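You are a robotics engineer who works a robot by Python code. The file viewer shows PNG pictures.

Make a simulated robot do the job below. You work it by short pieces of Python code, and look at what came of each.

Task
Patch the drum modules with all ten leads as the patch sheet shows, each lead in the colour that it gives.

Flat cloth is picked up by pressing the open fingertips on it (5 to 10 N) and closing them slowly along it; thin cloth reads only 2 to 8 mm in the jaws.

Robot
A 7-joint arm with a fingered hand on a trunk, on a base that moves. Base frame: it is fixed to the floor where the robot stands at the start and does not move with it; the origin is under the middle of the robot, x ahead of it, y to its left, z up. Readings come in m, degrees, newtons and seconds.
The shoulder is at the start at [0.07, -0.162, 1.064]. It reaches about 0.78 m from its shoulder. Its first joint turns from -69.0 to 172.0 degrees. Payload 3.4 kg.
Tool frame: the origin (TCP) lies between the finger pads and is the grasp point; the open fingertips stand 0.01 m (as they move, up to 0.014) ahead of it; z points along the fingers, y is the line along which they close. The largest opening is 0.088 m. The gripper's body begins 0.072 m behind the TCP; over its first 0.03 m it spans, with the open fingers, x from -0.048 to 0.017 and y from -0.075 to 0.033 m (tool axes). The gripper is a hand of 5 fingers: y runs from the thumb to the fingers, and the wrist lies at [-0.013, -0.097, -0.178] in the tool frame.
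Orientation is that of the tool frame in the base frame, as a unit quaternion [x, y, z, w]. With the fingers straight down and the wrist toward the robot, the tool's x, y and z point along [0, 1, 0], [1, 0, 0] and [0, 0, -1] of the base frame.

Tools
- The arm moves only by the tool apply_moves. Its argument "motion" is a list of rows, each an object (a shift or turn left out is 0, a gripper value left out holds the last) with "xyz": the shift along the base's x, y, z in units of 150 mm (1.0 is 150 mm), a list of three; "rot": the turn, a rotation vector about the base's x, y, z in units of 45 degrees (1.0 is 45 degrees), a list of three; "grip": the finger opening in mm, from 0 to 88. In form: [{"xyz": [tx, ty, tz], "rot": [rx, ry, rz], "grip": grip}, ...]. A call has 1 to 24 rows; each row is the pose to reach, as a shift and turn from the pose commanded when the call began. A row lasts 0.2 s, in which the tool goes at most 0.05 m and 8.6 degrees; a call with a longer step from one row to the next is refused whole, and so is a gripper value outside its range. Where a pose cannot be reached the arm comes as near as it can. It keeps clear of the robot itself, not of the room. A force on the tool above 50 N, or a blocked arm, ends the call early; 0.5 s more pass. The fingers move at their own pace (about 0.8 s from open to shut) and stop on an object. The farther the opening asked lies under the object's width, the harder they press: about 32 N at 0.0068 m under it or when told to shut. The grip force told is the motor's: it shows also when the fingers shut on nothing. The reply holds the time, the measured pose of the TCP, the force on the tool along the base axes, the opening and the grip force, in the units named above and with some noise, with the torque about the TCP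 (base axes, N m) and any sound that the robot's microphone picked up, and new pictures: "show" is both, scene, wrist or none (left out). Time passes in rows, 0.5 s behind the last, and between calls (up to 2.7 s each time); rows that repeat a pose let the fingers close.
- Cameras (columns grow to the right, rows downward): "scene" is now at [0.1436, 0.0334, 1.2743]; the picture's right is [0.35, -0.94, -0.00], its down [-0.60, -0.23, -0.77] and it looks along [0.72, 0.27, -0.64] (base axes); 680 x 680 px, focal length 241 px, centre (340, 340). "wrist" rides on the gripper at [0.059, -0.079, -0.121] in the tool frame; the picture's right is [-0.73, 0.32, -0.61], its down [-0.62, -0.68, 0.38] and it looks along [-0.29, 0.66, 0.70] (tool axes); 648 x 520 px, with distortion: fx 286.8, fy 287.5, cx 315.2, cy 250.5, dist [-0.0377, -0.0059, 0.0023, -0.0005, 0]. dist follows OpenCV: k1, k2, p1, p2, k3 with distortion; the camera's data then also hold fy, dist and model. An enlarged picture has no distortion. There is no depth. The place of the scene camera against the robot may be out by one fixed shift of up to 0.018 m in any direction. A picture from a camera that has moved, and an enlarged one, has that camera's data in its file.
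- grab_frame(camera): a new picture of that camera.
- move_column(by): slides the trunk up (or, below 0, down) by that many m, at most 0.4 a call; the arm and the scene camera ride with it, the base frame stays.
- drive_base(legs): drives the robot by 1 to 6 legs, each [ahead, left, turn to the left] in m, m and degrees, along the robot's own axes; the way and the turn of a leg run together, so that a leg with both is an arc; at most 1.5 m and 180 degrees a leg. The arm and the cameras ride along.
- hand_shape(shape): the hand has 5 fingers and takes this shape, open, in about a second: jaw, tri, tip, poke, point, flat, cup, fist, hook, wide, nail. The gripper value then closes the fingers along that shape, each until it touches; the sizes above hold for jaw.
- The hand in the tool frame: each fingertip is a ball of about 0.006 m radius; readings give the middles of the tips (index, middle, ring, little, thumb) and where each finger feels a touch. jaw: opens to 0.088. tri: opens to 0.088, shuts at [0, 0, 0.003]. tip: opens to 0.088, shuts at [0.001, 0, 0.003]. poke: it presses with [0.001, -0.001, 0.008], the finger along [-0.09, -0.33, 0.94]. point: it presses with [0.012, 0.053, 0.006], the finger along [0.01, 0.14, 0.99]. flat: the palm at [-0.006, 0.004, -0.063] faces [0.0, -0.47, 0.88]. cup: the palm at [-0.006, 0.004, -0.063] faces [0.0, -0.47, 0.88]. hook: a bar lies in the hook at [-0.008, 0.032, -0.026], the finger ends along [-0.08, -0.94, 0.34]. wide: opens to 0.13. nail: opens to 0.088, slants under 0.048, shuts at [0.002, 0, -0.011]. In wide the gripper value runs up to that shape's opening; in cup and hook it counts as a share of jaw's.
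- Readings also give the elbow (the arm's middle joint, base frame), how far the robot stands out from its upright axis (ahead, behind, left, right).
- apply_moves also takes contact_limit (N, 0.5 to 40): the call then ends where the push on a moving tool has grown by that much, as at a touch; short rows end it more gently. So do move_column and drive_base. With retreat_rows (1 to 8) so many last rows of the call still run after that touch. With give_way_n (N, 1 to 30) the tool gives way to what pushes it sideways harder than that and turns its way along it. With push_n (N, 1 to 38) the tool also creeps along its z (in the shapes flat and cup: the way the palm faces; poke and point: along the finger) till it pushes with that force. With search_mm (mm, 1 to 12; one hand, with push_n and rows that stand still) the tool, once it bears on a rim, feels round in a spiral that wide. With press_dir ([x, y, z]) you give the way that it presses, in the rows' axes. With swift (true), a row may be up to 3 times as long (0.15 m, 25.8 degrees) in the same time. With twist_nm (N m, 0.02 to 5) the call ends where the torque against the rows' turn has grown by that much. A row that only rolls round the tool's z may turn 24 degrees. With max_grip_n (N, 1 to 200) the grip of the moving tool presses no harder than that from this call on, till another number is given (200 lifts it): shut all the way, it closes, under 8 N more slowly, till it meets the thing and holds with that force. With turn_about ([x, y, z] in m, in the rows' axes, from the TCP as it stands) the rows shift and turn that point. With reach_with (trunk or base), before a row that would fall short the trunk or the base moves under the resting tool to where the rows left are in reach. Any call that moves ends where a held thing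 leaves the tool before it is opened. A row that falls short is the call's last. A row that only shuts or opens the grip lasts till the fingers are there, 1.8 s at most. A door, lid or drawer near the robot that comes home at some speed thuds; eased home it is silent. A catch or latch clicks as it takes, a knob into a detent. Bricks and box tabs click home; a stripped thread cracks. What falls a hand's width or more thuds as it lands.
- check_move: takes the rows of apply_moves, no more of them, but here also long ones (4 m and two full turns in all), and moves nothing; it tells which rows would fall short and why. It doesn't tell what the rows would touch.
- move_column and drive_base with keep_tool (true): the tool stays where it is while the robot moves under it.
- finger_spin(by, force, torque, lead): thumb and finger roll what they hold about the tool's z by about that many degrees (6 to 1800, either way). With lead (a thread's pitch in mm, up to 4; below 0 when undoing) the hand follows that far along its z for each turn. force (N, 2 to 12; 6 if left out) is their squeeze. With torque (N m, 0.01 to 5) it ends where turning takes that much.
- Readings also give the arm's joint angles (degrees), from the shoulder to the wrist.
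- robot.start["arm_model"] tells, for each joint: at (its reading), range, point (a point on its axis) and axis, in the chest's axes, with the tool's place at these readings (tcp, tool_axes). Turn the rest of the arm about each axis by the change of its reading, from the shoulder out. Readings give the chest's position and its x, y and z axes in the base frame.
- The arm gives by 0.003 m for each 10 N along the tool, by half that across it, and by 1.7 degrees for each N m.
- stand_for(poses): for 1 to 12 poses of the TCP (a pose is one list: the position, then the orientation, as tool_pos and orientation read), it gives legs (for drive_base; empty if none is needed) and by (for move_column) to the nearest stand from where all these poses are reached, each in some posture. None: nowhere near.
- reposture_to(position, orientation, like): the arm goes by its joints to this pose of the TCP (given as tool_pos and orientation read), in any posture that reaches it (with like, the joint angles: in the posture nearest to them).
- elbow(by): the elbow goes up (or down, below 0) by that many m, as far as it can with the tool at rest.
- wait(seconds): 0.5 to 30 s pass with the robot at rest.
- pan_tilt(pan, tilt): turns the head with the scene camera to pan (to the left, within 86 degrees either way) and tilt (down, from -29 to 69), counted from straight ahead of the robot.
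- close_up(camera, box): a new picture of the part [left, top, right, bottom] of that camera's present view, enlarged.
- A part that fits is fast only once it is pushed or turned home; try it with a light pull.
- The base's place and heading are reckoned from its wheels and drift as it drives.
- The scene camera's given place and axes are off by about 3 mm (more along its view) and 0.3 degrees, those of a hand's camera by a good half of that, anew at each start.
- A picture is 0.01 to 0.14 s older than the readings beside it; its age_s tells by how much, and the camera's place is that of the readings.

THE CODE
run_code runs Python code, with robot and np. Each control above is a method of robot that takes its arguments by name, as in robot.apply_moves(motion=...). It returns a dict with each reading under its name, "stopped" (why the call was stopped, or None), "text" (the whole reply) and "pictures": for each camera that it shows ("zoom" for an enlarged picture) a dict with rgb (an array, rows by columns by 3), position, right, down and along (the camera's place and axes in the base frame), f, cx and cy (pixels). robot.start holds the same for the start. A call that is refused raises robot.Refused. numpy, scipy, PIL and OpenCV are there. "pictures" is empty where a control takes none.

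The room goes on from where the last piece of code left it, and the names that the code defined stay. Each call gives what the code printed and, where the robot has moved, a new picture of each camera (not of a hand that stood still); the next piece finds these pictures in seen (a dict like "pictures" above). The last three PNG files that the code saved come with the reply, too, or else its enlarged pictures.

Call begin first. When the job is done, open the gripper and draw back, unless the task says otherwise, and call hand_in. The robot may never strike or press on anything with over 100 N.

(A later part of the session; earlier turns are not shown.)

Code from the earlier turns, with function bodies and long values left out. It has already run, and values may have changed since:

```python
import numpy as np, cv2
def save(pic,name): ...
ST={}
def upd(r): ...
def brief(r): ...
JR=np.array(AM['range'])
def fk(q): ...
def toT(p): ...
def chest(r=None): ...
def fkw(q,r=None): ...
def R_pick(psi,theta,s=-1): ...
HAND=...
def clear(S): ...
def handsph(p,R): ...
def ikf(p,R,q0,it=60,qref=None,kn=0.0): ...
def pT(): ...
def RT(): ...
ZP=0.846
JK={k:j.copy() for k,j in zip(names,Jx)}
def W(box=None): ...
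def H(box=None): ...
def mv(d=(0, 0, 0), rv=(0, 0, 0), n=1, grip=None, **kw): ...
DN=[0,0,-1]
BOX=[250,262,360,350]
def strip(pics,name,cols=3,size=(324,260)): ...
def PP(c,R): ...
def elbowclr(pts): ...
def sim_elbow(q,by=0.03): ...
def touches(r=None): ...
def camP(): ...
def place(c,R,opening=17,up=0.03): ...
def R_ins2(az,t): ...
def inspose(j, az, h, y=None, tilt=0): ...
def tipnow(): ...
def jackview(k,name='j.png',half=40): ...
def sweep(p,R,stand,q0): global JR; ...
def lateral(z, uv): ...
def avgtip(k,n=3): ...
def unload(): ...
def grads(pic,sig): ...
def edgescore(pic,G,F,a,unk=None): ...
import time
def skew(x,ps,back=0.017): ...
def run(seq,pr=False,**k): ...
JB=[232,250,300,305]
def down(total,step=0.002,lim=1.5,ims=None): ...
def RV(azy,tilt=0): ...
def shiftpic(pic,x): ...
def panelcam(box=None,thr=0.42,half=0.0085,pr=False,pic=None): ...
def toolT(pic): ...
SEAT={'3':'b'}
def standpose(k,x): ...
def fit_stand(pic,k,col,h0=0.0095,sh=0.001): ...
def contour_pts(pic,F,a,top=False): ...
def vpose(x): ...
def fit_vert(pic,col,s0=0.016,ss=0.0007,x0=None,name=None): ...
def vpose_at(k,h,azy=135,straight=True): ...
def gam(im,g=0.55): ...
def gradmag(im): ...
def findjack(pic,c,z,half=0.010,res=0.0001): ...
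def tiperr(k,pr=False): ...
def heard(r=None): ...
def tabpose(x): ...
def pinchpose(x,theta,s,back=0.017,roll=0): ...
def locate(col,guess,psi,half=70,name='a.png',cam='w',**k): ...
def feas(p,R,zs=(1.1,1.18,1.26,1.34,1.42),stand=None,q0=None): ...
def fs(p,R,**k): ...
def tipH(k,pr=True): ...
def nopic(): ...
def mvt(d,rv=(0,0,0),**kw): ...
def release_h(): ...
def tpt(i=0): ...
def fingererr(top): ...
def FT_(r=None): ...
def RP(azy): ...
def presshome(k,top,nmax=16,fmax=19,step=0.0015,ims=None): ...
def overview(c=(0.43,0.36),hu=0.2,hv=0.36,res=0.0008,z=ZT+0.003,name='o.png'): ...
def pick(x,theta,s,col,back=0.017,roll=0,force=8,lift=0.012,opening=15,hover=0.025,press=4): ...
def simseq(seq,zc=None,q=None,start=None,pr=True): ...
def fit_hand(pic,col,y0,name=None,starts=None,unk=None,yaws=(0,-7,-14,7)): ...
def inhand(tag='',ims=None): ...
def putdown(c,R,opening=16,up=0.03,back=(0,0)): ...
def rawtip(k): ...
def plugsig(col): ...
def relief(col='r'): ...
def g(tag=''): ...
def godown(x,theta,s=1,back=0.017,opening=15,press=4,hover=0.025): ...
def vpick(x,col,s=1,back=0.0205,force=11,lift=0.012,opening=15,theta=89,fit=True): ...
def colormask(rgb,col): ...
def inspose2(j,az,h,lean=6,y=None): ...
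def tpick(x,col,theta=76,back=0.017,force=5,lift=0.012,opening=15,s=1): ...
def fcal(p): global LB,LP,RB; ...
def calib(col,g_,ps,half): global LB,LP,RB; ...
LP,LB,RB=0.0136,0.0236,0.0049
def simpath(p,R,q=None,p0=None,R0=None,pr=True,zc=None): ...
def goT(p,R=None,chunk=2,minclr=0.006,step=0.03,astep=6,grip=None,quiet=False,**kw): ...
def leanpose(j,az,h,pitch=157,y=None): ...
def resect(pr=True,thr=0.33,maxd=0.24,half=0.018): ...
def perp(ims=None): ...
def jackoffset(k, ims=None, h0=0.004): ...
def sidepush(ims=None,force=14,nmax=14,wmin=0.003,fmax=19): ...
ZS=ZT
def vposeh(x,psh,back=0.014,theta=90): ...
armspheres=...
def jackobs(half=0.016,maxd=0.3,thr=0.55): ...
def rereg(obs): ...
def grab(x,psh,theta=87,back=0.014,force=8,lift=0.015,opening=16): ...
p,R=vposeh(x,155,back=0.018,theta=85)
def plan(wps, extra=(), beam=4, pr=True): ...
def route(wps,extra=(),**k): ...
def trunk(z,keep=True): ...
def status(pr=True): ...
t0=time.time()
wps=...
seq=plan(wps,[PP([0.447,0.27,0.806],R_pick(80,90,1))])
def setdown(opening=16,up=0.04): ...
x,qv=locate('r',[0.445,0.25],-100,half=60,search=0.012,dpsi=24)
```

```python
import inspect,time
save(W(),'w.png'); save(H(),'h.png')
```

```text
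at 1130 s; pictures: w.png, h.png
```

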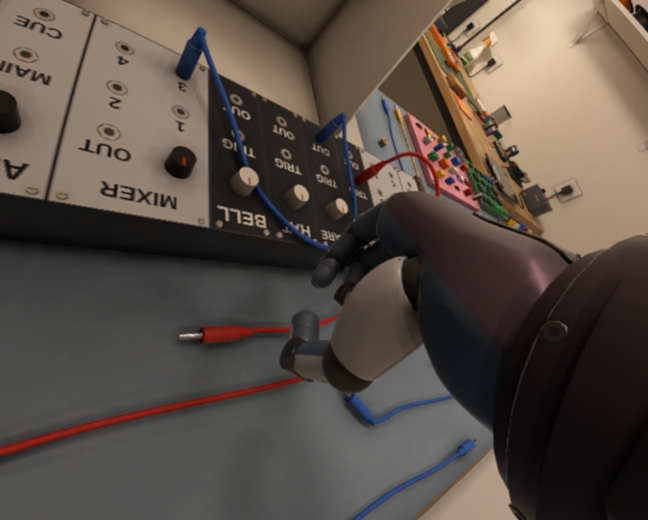

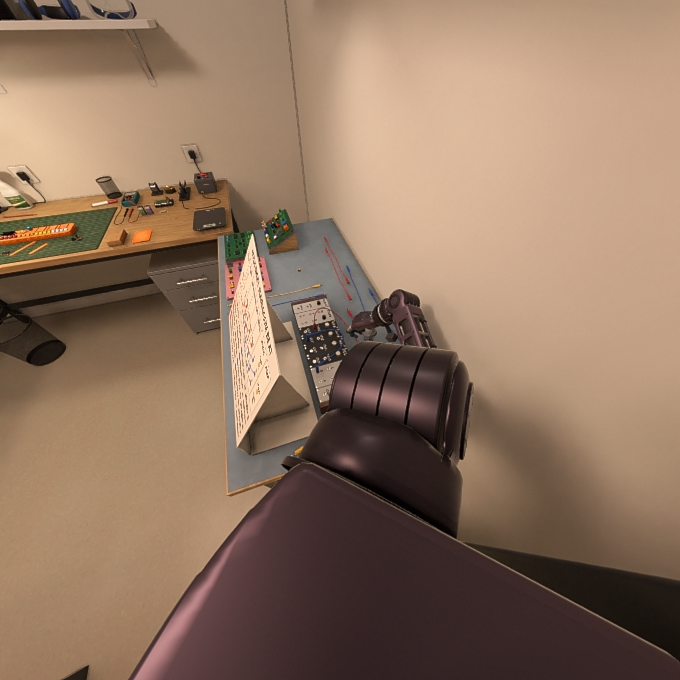

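```python
for ps in (-92,-95,-98,-101):
    xs=skew(x,ps); pp,Rp=pinchpose(xs,76,1)
    print(ps); simseq([(pp+[0,0,0.025],Rp),(pp,Rp)])
```

```text
-92
[0.444 0.272 0.82 ] [-18.  54.  17.  45. 104. -81. -98.] err 0.0000 arm {'wall': 0.03} hand {'wall': 0.026, 'table': 0.024, 'case': 0.003}
[0.444 0.272 0.795] [  -8.   53.    9.   33.  104.  -81. -106.] err 0.0000 arm {'wall': 0.037} hand {'wall': 0.027, 'table': -0.001, 'case': 0.0}
-95
[0.444 0.272 0.82 ] [-19.  52.  22.  46. 101. -81. -95.] err 0.0000 arm {'wall': 0.029} hand {'wall': 0.024, 'table': 0.024, 'case': 0.003}
[0.444 0.272 0.795] [ -11.   51.   17.   35.  100.  -81. -102.] err 0.0000 arm {'wall': 0.035} hand {'wall': 0.024, 'table': -0.001, 'case': 0.001}
-98
[0.444 0.272 0.82 ] [-20.  50.  27.  48.  98. -81. -92.] err 0.0000 arm {'wall': 0.029} hand {'wall': 0.022, 'table': 0.024, 'case': 0.004}
[0.444 0.272 0.795] [-12.  49.  23.  38.  96. -81. -99.] err 0.0000 arm {'wall': 0.033} hand {'wall': 0.022, 'table': -0.001, 'case': 0.001}
-101
[0.444 0.272 0.82 ] [-20.  48.  31.  50.  95. -81. -90.] err 0.0000 arm {'wall': 0.028} hand {'wall': 0.02, 'table': 0.024, 'case': 0.004}
[0.444 0.272 0.795] [-14.  48.  27.  40.  93. -80. -96.] err 0.0000 arm {'wall': 0.031} hand {'wall': 0.02, 'table': -0.001, 'case': 0.002}
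at 1130 s; pictures: none, as the robot has not moved
```

```python
tpick(skew(x,-98),'r',theta=76)
```

```text
TCP [0.444 0.272 0.821] zc 1.29 J [-22.  50.  27.  50.  98. -80. -91.] arm {'wall': 0.029} hand {'case': 0.004}
down: err mm [0.5 0.1 0.2] F [0.4, -1.9, 4.2]
shut w 6.1 N 5.3 Fz 3.7 tips [  3.    7.  -10.9] [  1.7 -10.9 -11.8] t [ 1.2  5.2 -9.4] [ 2.3 -6.7 -8.7]
lift w 6.0 N 2.9 Fz -0.3 tips [  3.    7.  -10.9] [  2.9 -10.3 -11.8] t [ 3.   2.4 -9.8] [  3.2  -6.6 -11.4]
in hand [-70.   -3.2  19.4  -2.1  -1. ] off [-0.9  0.1  2.6] 153
at 1145 s; pictures: scene, wrist, pick.png
```

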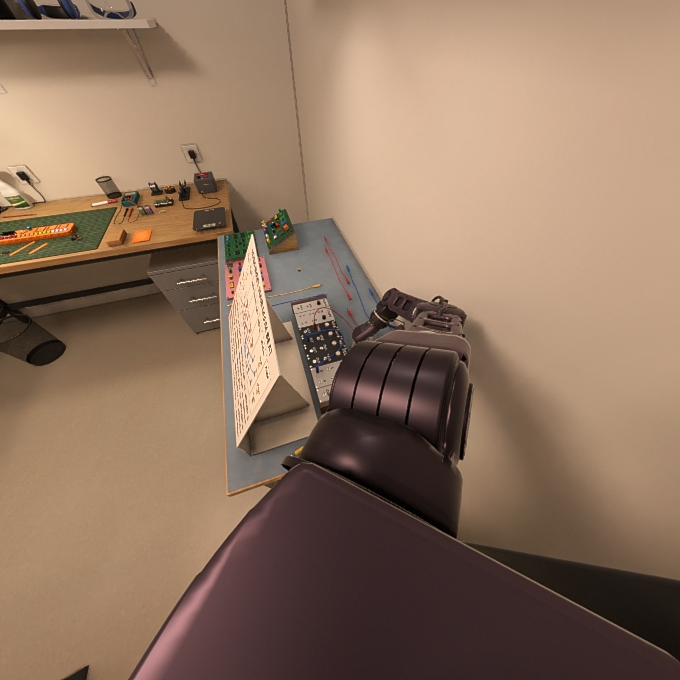

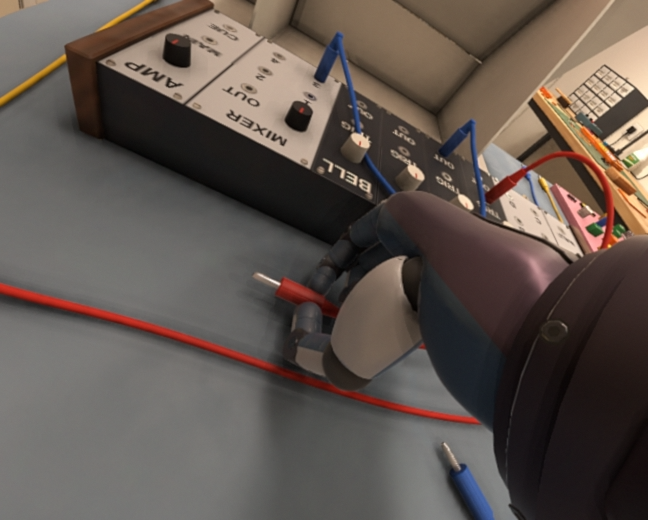

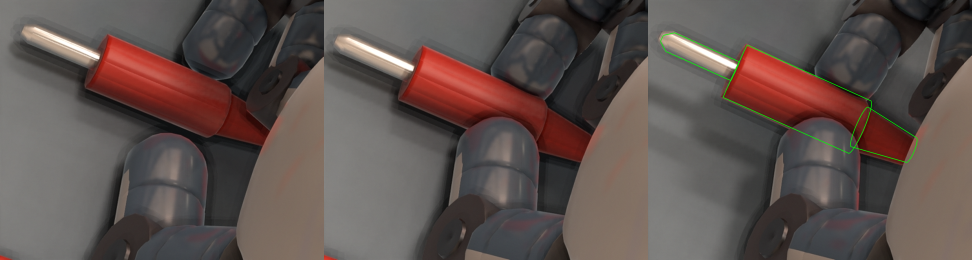

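```python
def plugclr(p,R,extra=(),top=0.036):
    S=handsph(p,R); out={}
    for k in list(SEAT)+list(extra):
        c=np.array(JK[k]); zz=np.clip(S[:,2],ZP,ZP+top); d=np.sqrt(((S[:,:2]-c)**2).sum(1)+(S[:,2]-zz)**2)-S[:,3]-np.where(zz>ZP+0.025,0.003,0.005)
        if d.min()<0.02: out[k]=round(float(d.min()),4)
    return out
print(len(HAND))
for az in (105,110,115,120,125,130,135,140):
    p,R=inspose(JK['C'],az,-0.005); 
    print(az,plugclr(p,R),clear(handsph(p,R)))
```

```text
23
105 {'KT': 0.0046} {'wall': 0.153, 'table': 0.034, 'case': -0.012, 'sheet': 0.029, 'lamp': 0.705}
110 {'KT': 0.0011} {'wall': 0.143, 'table': 0.034, 'case': -0.009, 'sheet': 0.032, 'lamp': 0.705}
115 {'KT': -0.0005} {'wall': 0.134, 'table': 0.034, 'case': -0.002, 'sheet': 0.035, 'lamp': 0.705}
120 {'KT': 0.0003} {'wall': 0.126, 'table': 0.034, 'case': 0.005, 'sheet': 0.038, 'lamp': 0.705}
125 {'KT': 0.0032} {'wall': 0.119, 'table': 0.034, 'case': 0.01, 'sheet': 0.042, 'lamp': 0.705}
130 {'KT': 0.0075} {'wall': 0.114, 'table': 0.034, 'case': 0.015, 'sheet': 0.045, 'lamp': 0.705}
135 {'KT': 0.0125} {'wall': 0.11, 'table': 0.034, 'case': 0.019, 'sheet': 0.048, 'lamp': 0.705}
140 {'KT': 0.0138} {'wall': 0.107, 'table': 0.034, 'case': 0.021, 'sheet': 0.05, 'lamp': 0.705}
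at 1145 s; pictures: none, as the robot has not moved
```

```python
for az in (125,130,135): print(az,fs(*inspose(JK['C'],az,0.0)))
c0=camP(); print(c0)
wps=[PP(c0+[0,0,0.012],R_pick(-100,86,1)),PP([0.435,0.29,0.885],R_pick(-100,100,1)),PP([0.40,0.36,0.93],R_pick(-70,135,1)),inspose([0.335,0.455],128,0.055),inspose(JK['C'],130,0.02)]
seq=plan(wps,extra=[inspose(JK['C'],130,-0.014)])
if seq: simseq(seq)
```

```text
125    17     7   --    --    -- 
130    11     0   --    --    -- 
135     5    -8   --    --    -- 
[0.4457 0.2741 0.8169]
plan ['.', '.', '.', ('z', 1.22), '.', ('z', 1.15), '.'] margin 0.024 [   7.   53.   22.   48.  121.  -76. -168.]
[0.445 0.275 0.818] [-25.  41.  42.  63.  86. -78. -91.] err 0.0000 arm {'wall': 0.024} hand {'wall': 0.02, 'table': 0.012, 'case': 0.003}
[0.435 0.294 0.875] [-28.  33.  54.  85.  76. -78. -86.] err 0.0000 arm {'wall': 0.029} hand {'wall': 0.027, 'case': 0.008}
[0.396 0.368 0.924] [ -18.   35.   56.   77.   87.  -79. -134.] err 0.0000 arm {'wall': 0.037} hand {}
z 1.22 [ -23.   39.   60.   87.   90.  -81. -122.] err 0.0000 {'wall': 0.037}
[0.328 0.461 0.932] [   2.   55.   28.   42.  123.  -81. -171.] err 0.0000 arm {'wall': 0.041} hand {}
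z 1.15 [  -7.   59.   36.   57.  125.  -77. -159.] err 0.0000 {'wall': 0.055}
[0.274 0.465 0.897] [   3.   55.   25.   55.  122.  -74. -161.] err 0.0000 arm {} hand {'case': 0.027}
at 1145 s; pictures: none, as the robot has not moved
```

```python
ims=[]
run(seq[:2],step=0.02,astep=5); inhand('a',ims); ims.append(W())
run(seq[2:3],step=0.02,astep=5); inhand('b',ims); ims.append(W()); strip(ims,'a.png',cols=2,size=(486,390))
```

```text
TCP [0.437 0.293 0.874] zc 1.29 J [-26.  31.  56.  85.  75. -80. -87.] arm {'wall': 0.041} hand {}
a hand [-77.8  -7.   19.6  -2.1  -1.3] q 196 grip 0.0056 2.7
TCP [0.395 0.369 0.923] zc 1.29 J [ -19.   35.   56.   77.   89.  -78. -134.] arm {'wall': 0.049} hand {}
b hand [-80.8  -4.   19.4  -2.7  -1.7] q 185 grip 0.0056 2.7
at 1170 s; pictures: scene, wrist, a.png
```

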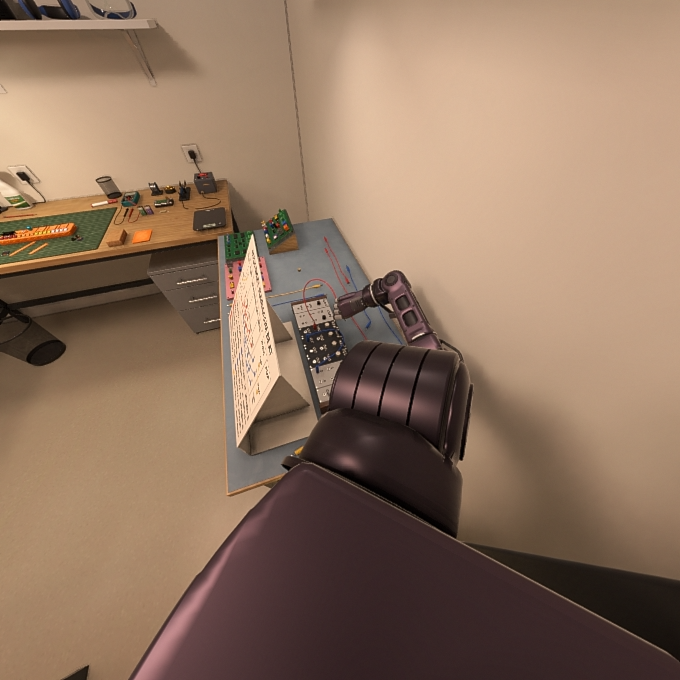

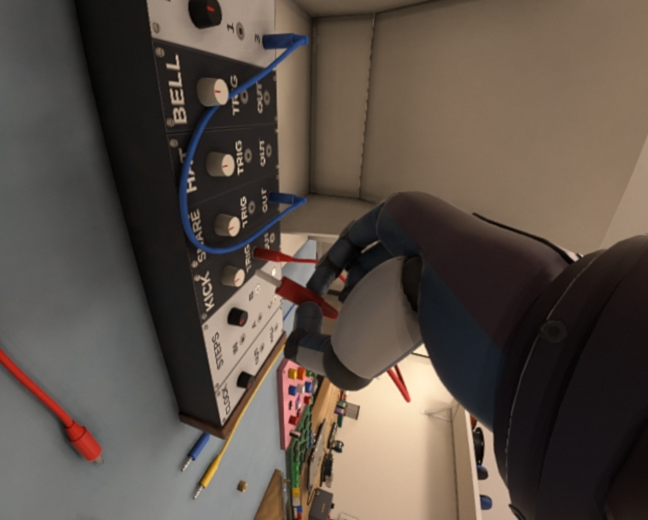

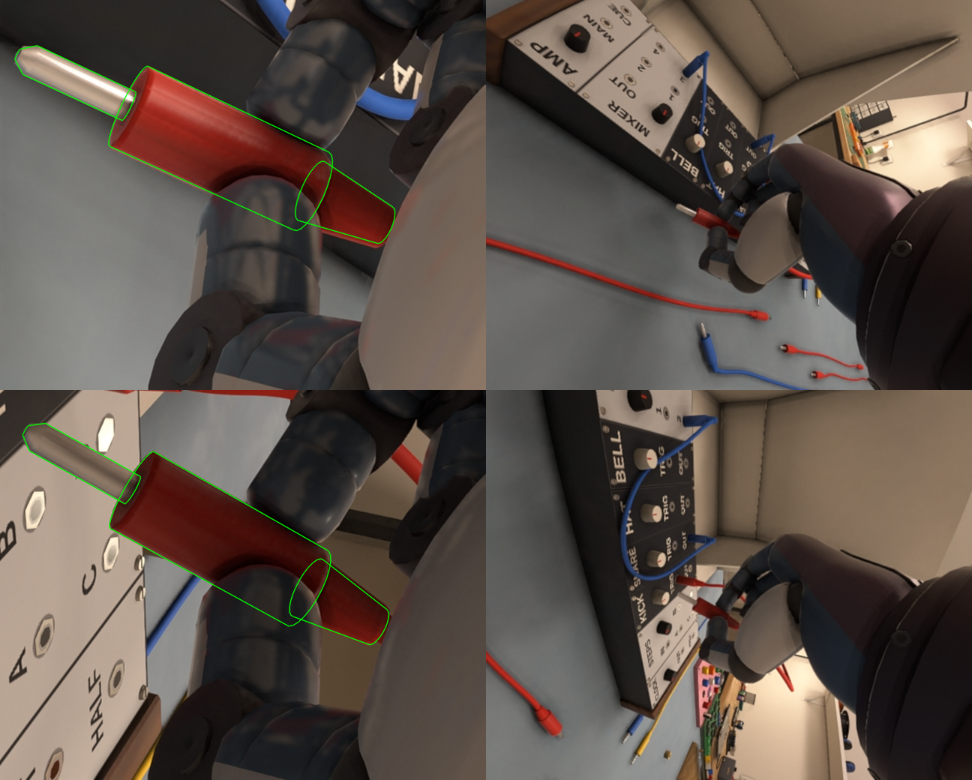

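```python
ims=[]
route([leanpose([0.335,0.46],128,0.055,158)],step=0.02,astep=5); inhand('c',ims); ims.append(W())
print(plugclr(*leanpose(JK['C'],130,0.0,159)))
route([leanpose(JK['C'],130,0.018,159)],extra=[leanpose(JK['C'],130,-0.014,159)],step=0.02,astep=5); inhand('d',ims); ims.append(W()); strip(ims,'a.png',cols=2,size=(486,390))
e,dv,side,ax=tipH('C')
```

```text
plan [('z', 1.22), '.'] margin 0.043 [   8.   58.   18.   36.  127.  -81. -172.]
TCP [0.324 0.47  0.931] zc 1.22 J [   7.   58.   19.   36.  127.  -81. -172.] arm {} hand {}
c hand [-81.3  -4.9  19.4  -3.2  -1.4] q 189 grip 0.0055 2.9
{'KT': 0.0139}
plan [('z', 1.15), '.'] margin 0.06 [  10.   55.   15.   44.  126.  -76. -169.]
TCP [0.272 0.469 0.894] zc 1.15 J [   5.   56.   23.   52.  122.  -75. -160.] arm {} hand {}
d hand [-81.8  -4.   19.5  -3.1  -1.7] q 193 grip 0.0055 2.5
resect ['HALF', 'COUT', 'IN', 'A', 'C', 'D', 'KO'] shift [ 1.7  0.7 -0.8] [-0.12  0.05  0.06] res 0.4
tipH [ 2.7 -1.5 17. ] depth -3.0 side 0.6 n 7 axis [  7.6 -10.6]
at 1183 s; pictures: scene, wrist, a.png
```

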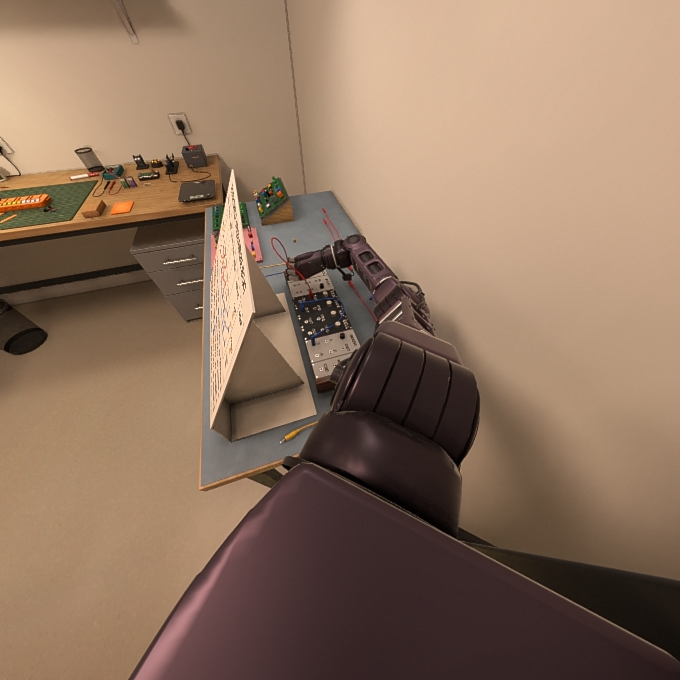

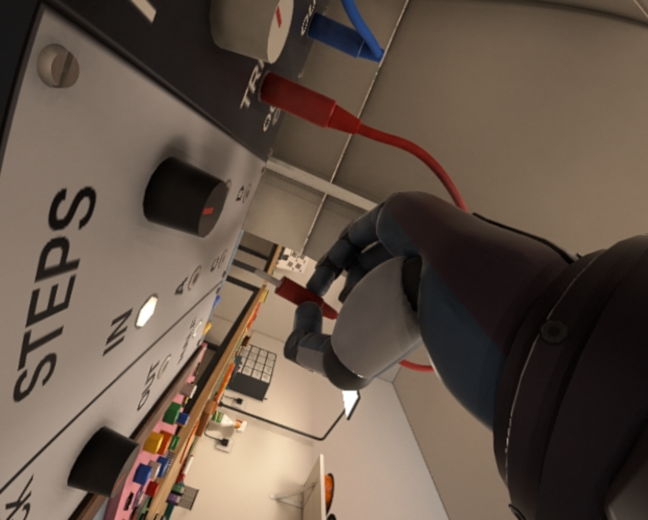

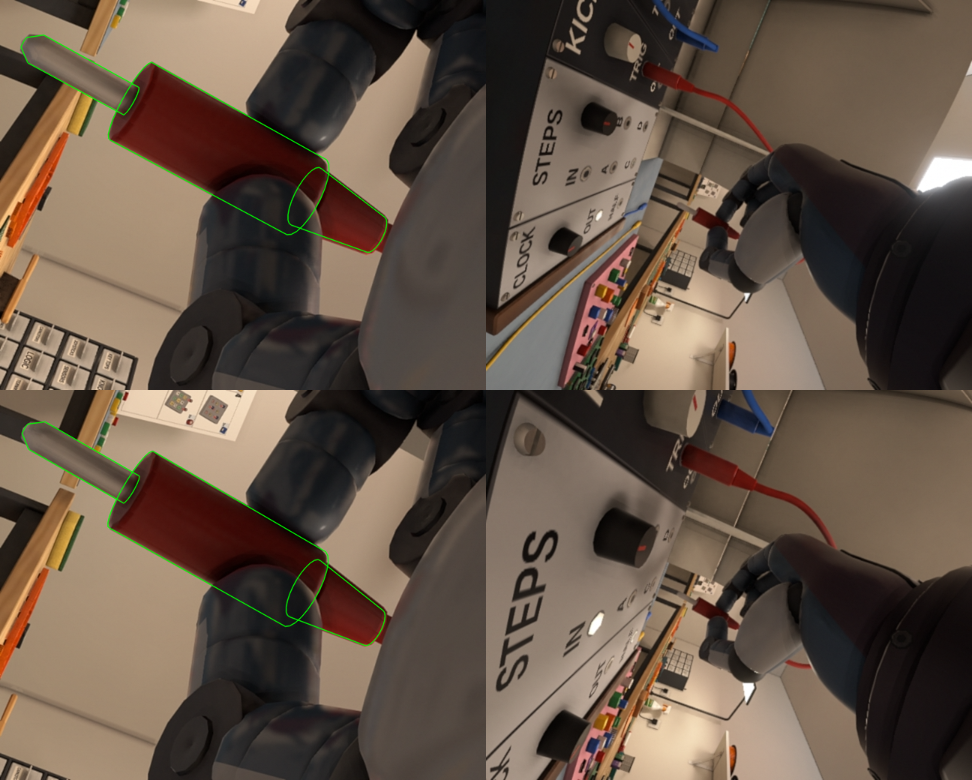

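```python
print(clear(handsph(*leanpose(JK['C'],130,-0.013,159))), toT(W()['position']))
r=mv(-e+[0,0,0.004]+dv*0.0008,n=4,contact_limit=1.5); print(r['stopped'],r['force'])
inhand(); e,dv,side,ax=tipH('C'); jackview('C',half=30)
print(toT(W()['position']))
```

```text
{'wall': 0.118, 'table': 0.027, 'case': 0.01, 'sheet': 0.041, 'lamp': 0.712} [0.4169 0.4146 0.8763]
None [-0.1, 0.9, -0.2]
 hand [-82.   -3.8  19.4  -3.1  -1.7] q 191 grip 0.0055 3.4
resect ['HALF', 'IN', 'A', 'C', 'KO'] shift [ 2.7 -0.2 -1. ] [-0.08  0.05  0.04] res 0.7
tipH [-0.7  0.2  3.3] depth 0.8 side -0.0 n 5 axis [  7.6 -10.8]
[0.4124 0.4175 0.8627]
at 1185 s; pictures: scene, wrist, j.png
```

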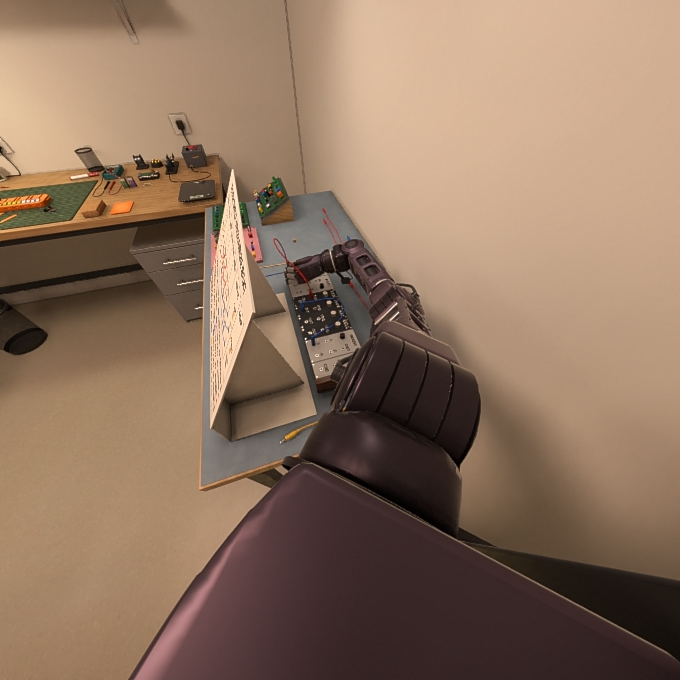

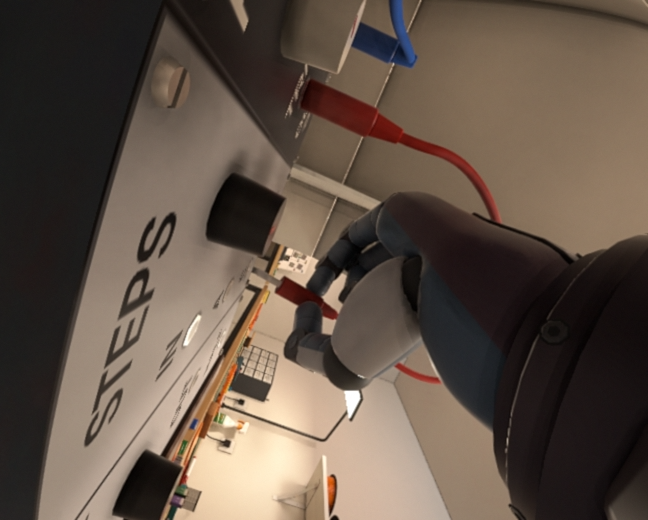

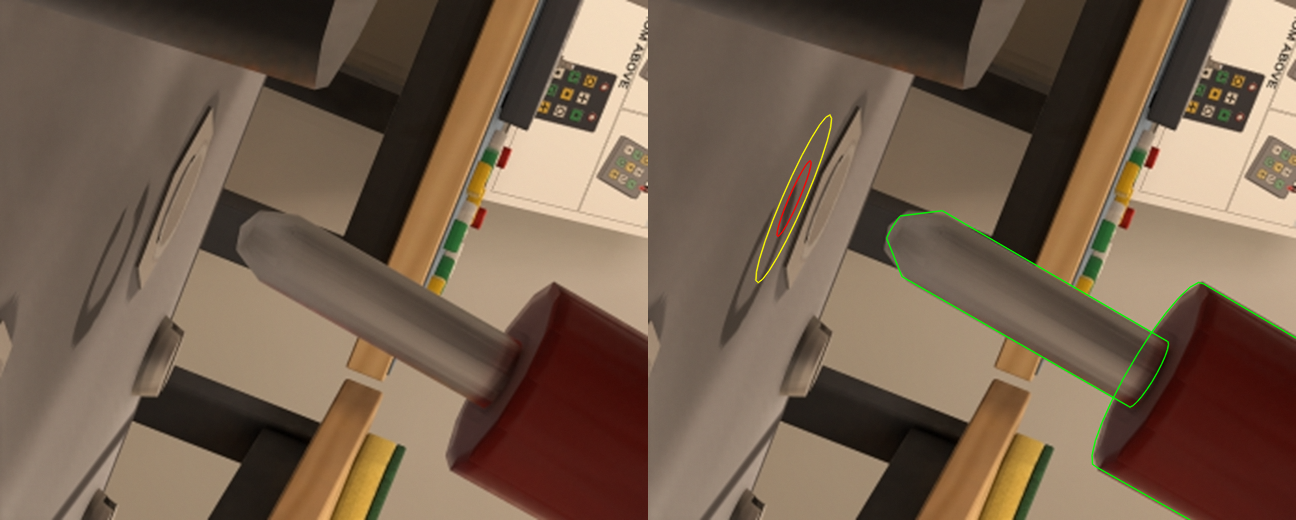

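```python
ims=[W(JB)]
r,d=down(0.0065,step=0.0016,lim=1.0,ims=ims); inhand('',ims); e,dv,side,ax=tipH('C'); strip(ims,'a.png')
```

```text
1.6 [-0.4, -0.6, 0.6] None 0.0055 | 3.2 [-0.9, 0.1, -0.8] None 0.0055 | 4.8 [-0.6, 0.9, 0.6] None 0.0055 | 6.4 [0.3, -0.1, 0.8] STOP 0.0056 | 
 hand [-83.2  -3.7  18.6  -3.3  -1.5] q 186 grip 0.0056 3.2
resect ['IN', 'A', 'KO'] shift [ 2.4 -0.5  0.2] [-0.08  0.08  0.05] res 0.2
tipH [-0.7  0.2 -2. ] depth 0.8 side 0.0 n 3 axis [  8.2 -11.9]
at 1188 s; pictures: scene, wrist, a.png
```

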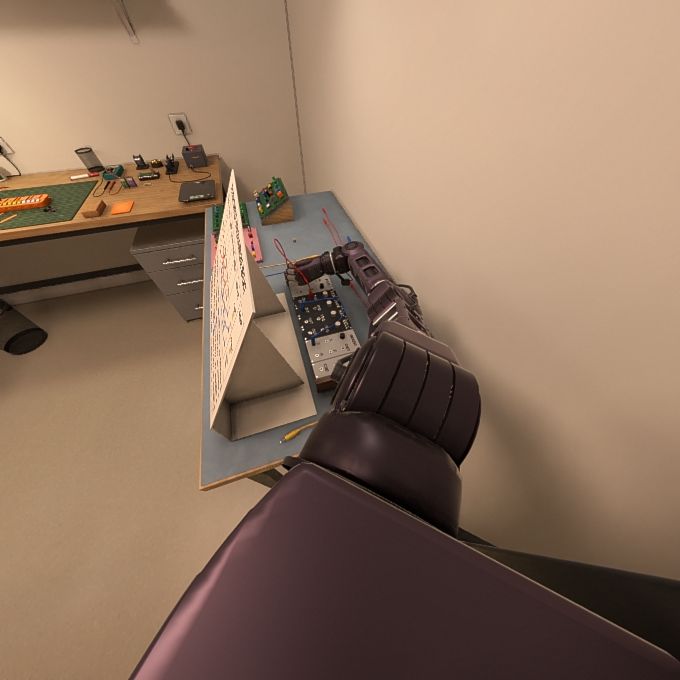

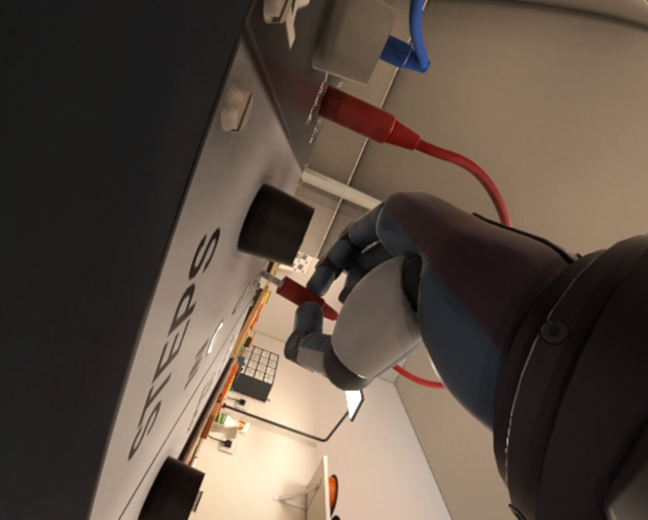

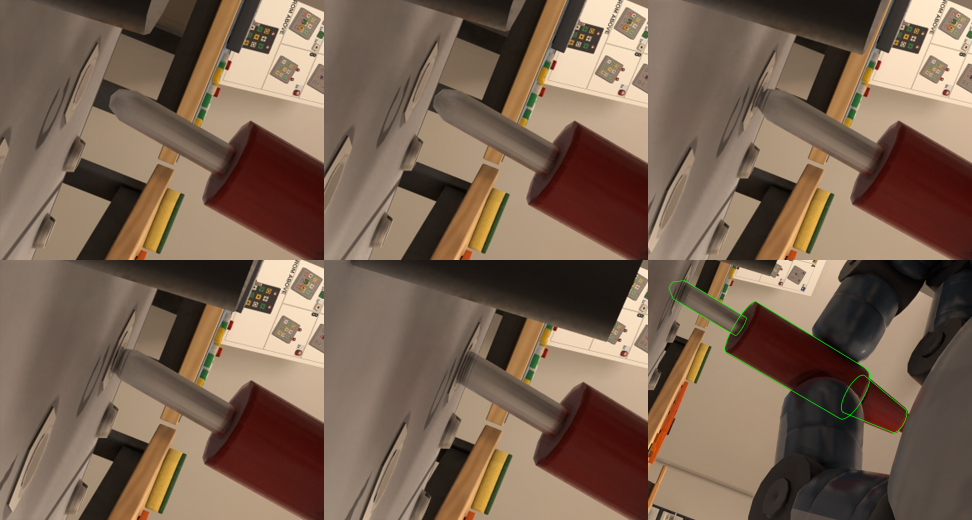

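```python
ims=[]
L_=ST['y'][2]+LP; dxy=np.r_[ax[:2]*L_,0]; print(dxy)
for i in range(4):
    r=mv(dxy/4+[0,0,-0.0001],n=2); print(FT_().round(1),r['grip_width']); ims.append(W(JB))
inhand('',ims); tp,aw=tipnow(); print((tp-[*JK['C'],ZP])*1000,np.degrees(aw[:2])); strip(ims,'a.png')
```

```text
[ 0.0046 -0.0067  0.    ]
[ 0.2 -0.3  1.8] 0.0056
[-0.1  0.   0.9] 0.0056
[0.5 0.3 0.7] 0.0056
[ 0.1 -0.1 -0.5] 0.0056
 hand [-69.2  -3.6  18.8  -3.5  -1.6] q 157 grip 0.0056 2.9
[-4.6681  0.7829 -1.926 ] [-0.8468 -1.2506]
at 1191 s; pictures: scene, wrist, a.png
```

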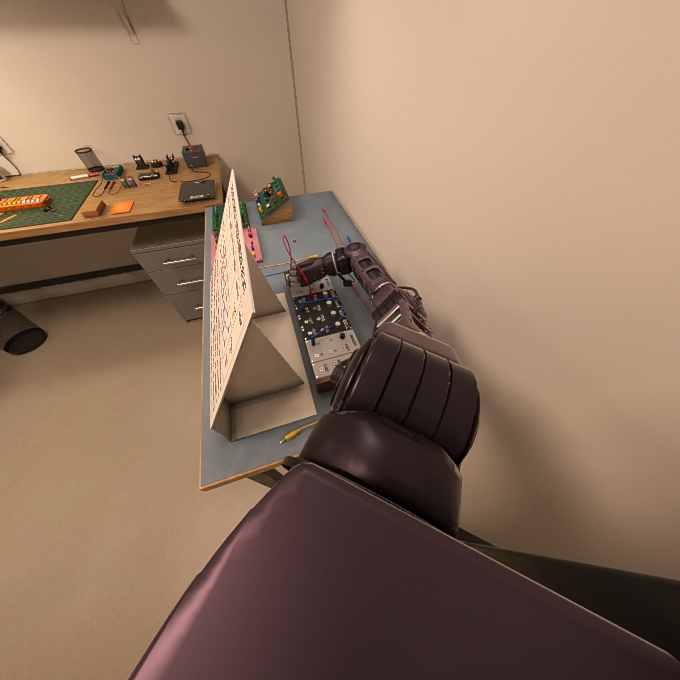

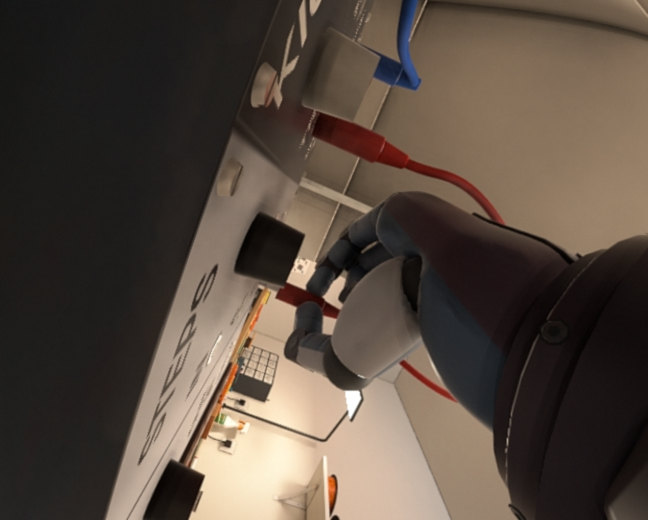

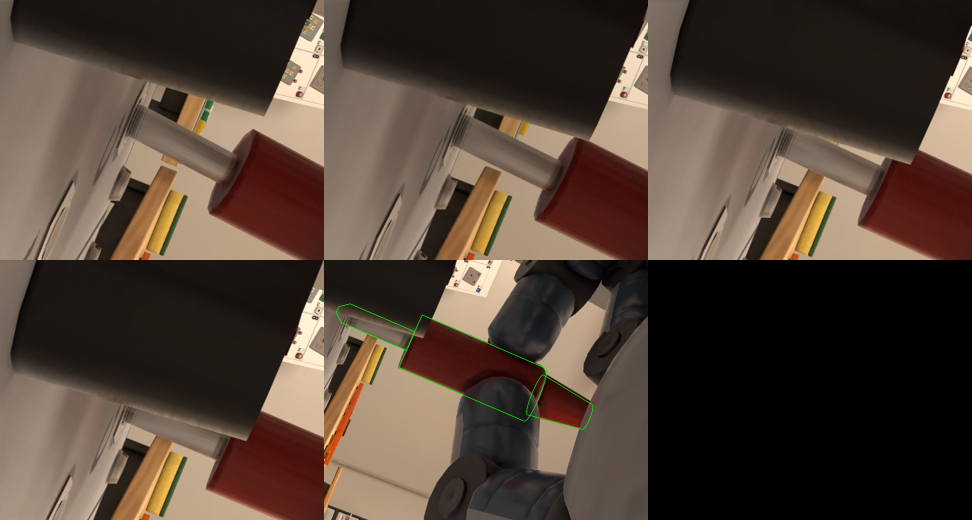

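```python
ims=[]
r,d=down(0.006,step=0.0015,lim=2.5,ims=ims); inhand('',ims); tp,aw=tipnow(); print((tp-[*JK['C'],ZP])*1000,np.degrees(aw[:2])); strip(ims,'a.png'); g('x')
```

```text
1.5 [0.1, 0.1, 1.0] None 0.0056 | 3.0 [0.2, 0.4, 1.4] None 0.0056 | 4.5 [0.2, -0.2, 0.8] None 0.0056 | 6.0 [0.5, -0.2, 2.6] None 0.0056 | 
 hand [-41.6  -5.   15.1  -7.2  -2. ] q 79 grip 0.0056 3.3
[-11.9594  14.4456   1.2366] [-16.2774  20.3938]
x w 5.6 N 3.3 Fz 2.6 tips [  2.9   6.7 -10.6] [  2.  -10.8 -12.4] t [ 0.5  2.9 -7.5] [ 1.4 -6.3 -7.7]
at 1195 s; pictures: scene, wrist, a.png
```

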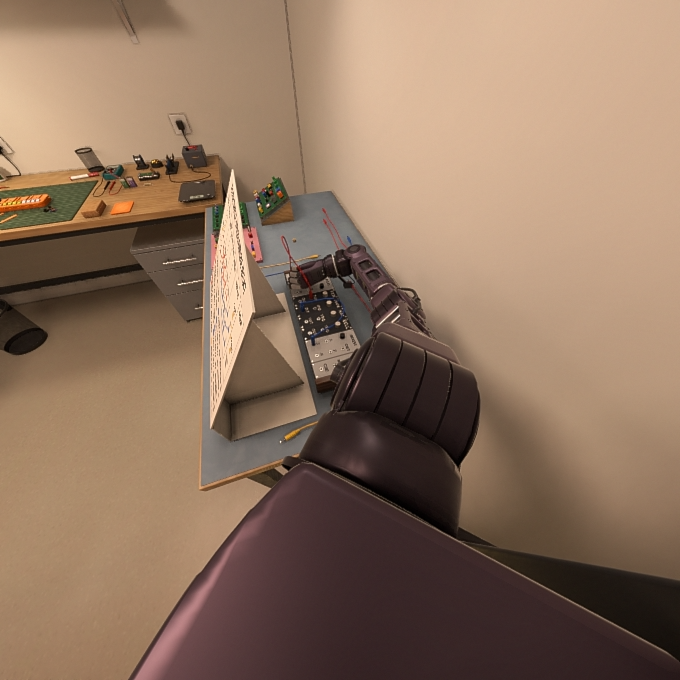

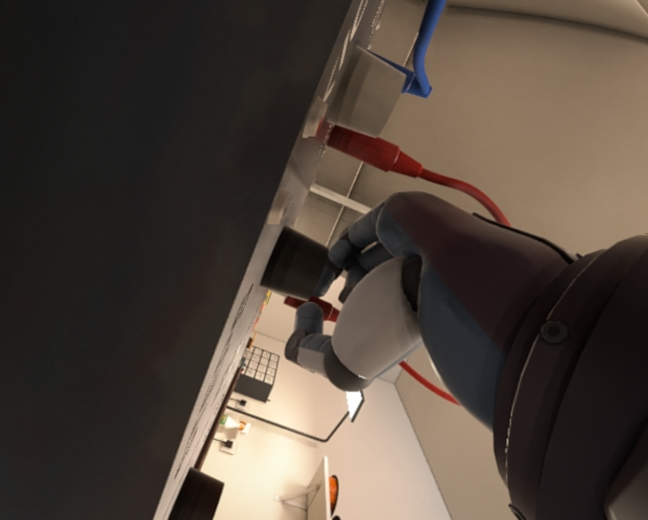

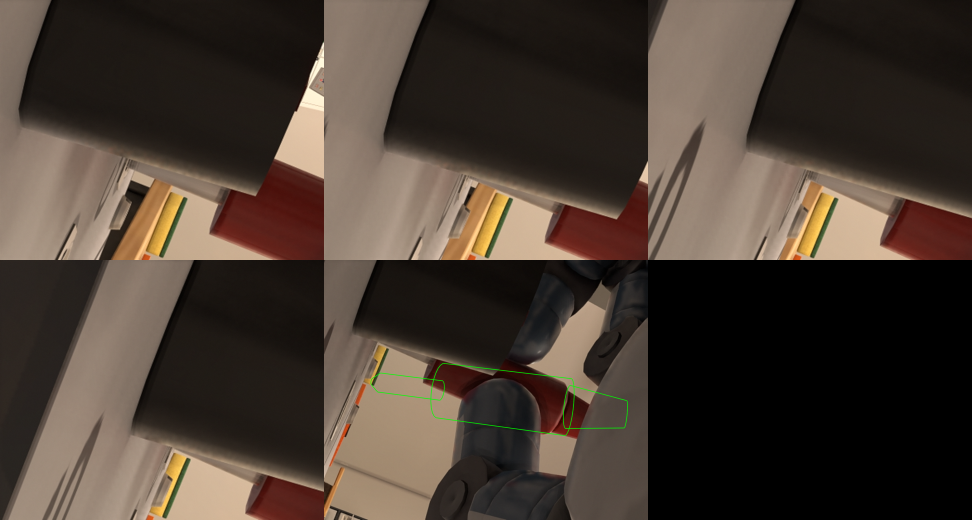

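```python
ims=[]
r=mv(grip=10.5,n=3); g('open'); ims.append(W(BOX))
r=mv([0,0,0.006],n=3); ims.append(W(BOX))
r=mv([0,0,0.006],n=3); ims.append(W(BOX)); g('up')
ST['y']=np.array([-69,-3.6,0.027,-0.003,-0.0016]); perp(ims); strip(ims,'a.png',cols=2,size=(648,520))
```

```text
open w 11.3 N 0.0 Fz 0.3 tips [ 2.6 11.  -9.6] [  2.1 -13.  -11.6] t None None
up w 11.3 N 0.1 Fz -0.9 tips [ 2.6 11.  -9.6] [  2.1 -13.  -11.6] t None None
 hand [-72.7  -3.2  24.9  -9.3  -1.5] q 189 grip 0.0113 0.1
outward offset mm 10.7 back 24.5
at 1198 s; pictures: scene, wrist, a.png
```

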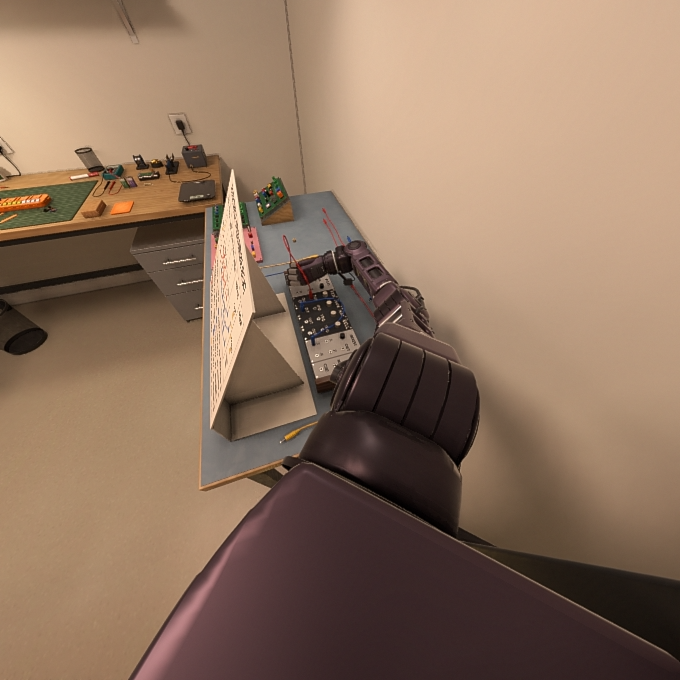

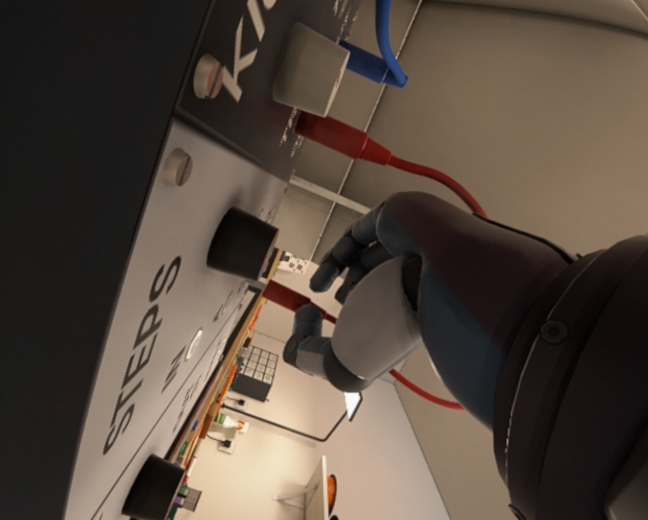

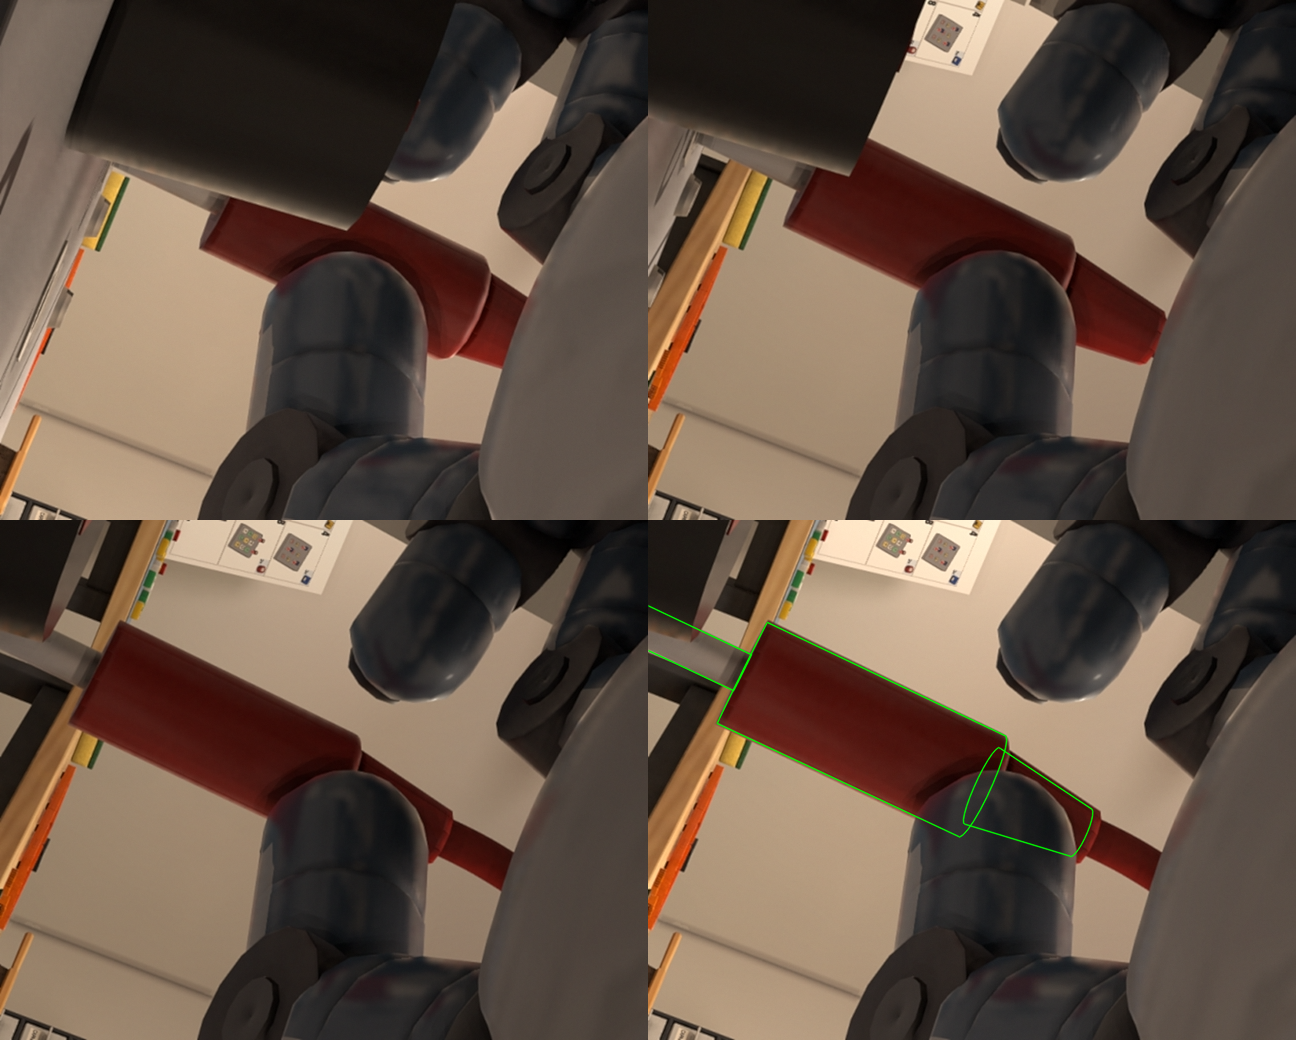

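```python
ims=[]
hz=RT().apply([0,0,1]); hz[2]=0; hz/=np.linalg.norm(hz); hy=RT().apply([0,1,0]); print(hz,hy)
r=mv(hz*0.002+[0,0,0.002],n=2); r=mv(hz*0.003,n=2); g('adv'); ims.append(W(BOX)); perp(ims); strip(ims,'a.png',cols=2,size=(648,520))
q,n=resect(); xs,cs=fit_stand(W([215,245,360,361]),'C','r'); print(xs,cs)
pc,Rc=toolT(q); ft=np.array(ST['r']['fingertips']); print('tips rel jack',((pc+Rc.apply(ft[[0,4]]))-[*JK['C'],ZP])*1000)
```

```text
[-0.6662  0.7458  0.    ] [-0.7645 -0.639   0.0845]
adv w 10.0 N 0.1 Fz -0.4 tips [ 2.6 11.  -9.6] [  2.3 -12.8 -10.8] t None None
 hand [-76.1  -6.5  27.4  -3.   -0.6] q 186 grip 0.01 0.1
outward offset mm 2.8 back 26.8
resect ['HALF', 'IN', 'A', 'C'] shift [ 3.   0.1 -0.5] [-0.06  0.07  0.07] res 0.5
[ 0.0838 -0.0744  0.0108 -0.0002 -0.0007] 0.7451805401741625
tips rel jack [[-12.6369  -5.7878  37.7784]
 [  6.2473   8.684   36.3918]]
at 1200 s; pictures: scene, wrist, a.png
```

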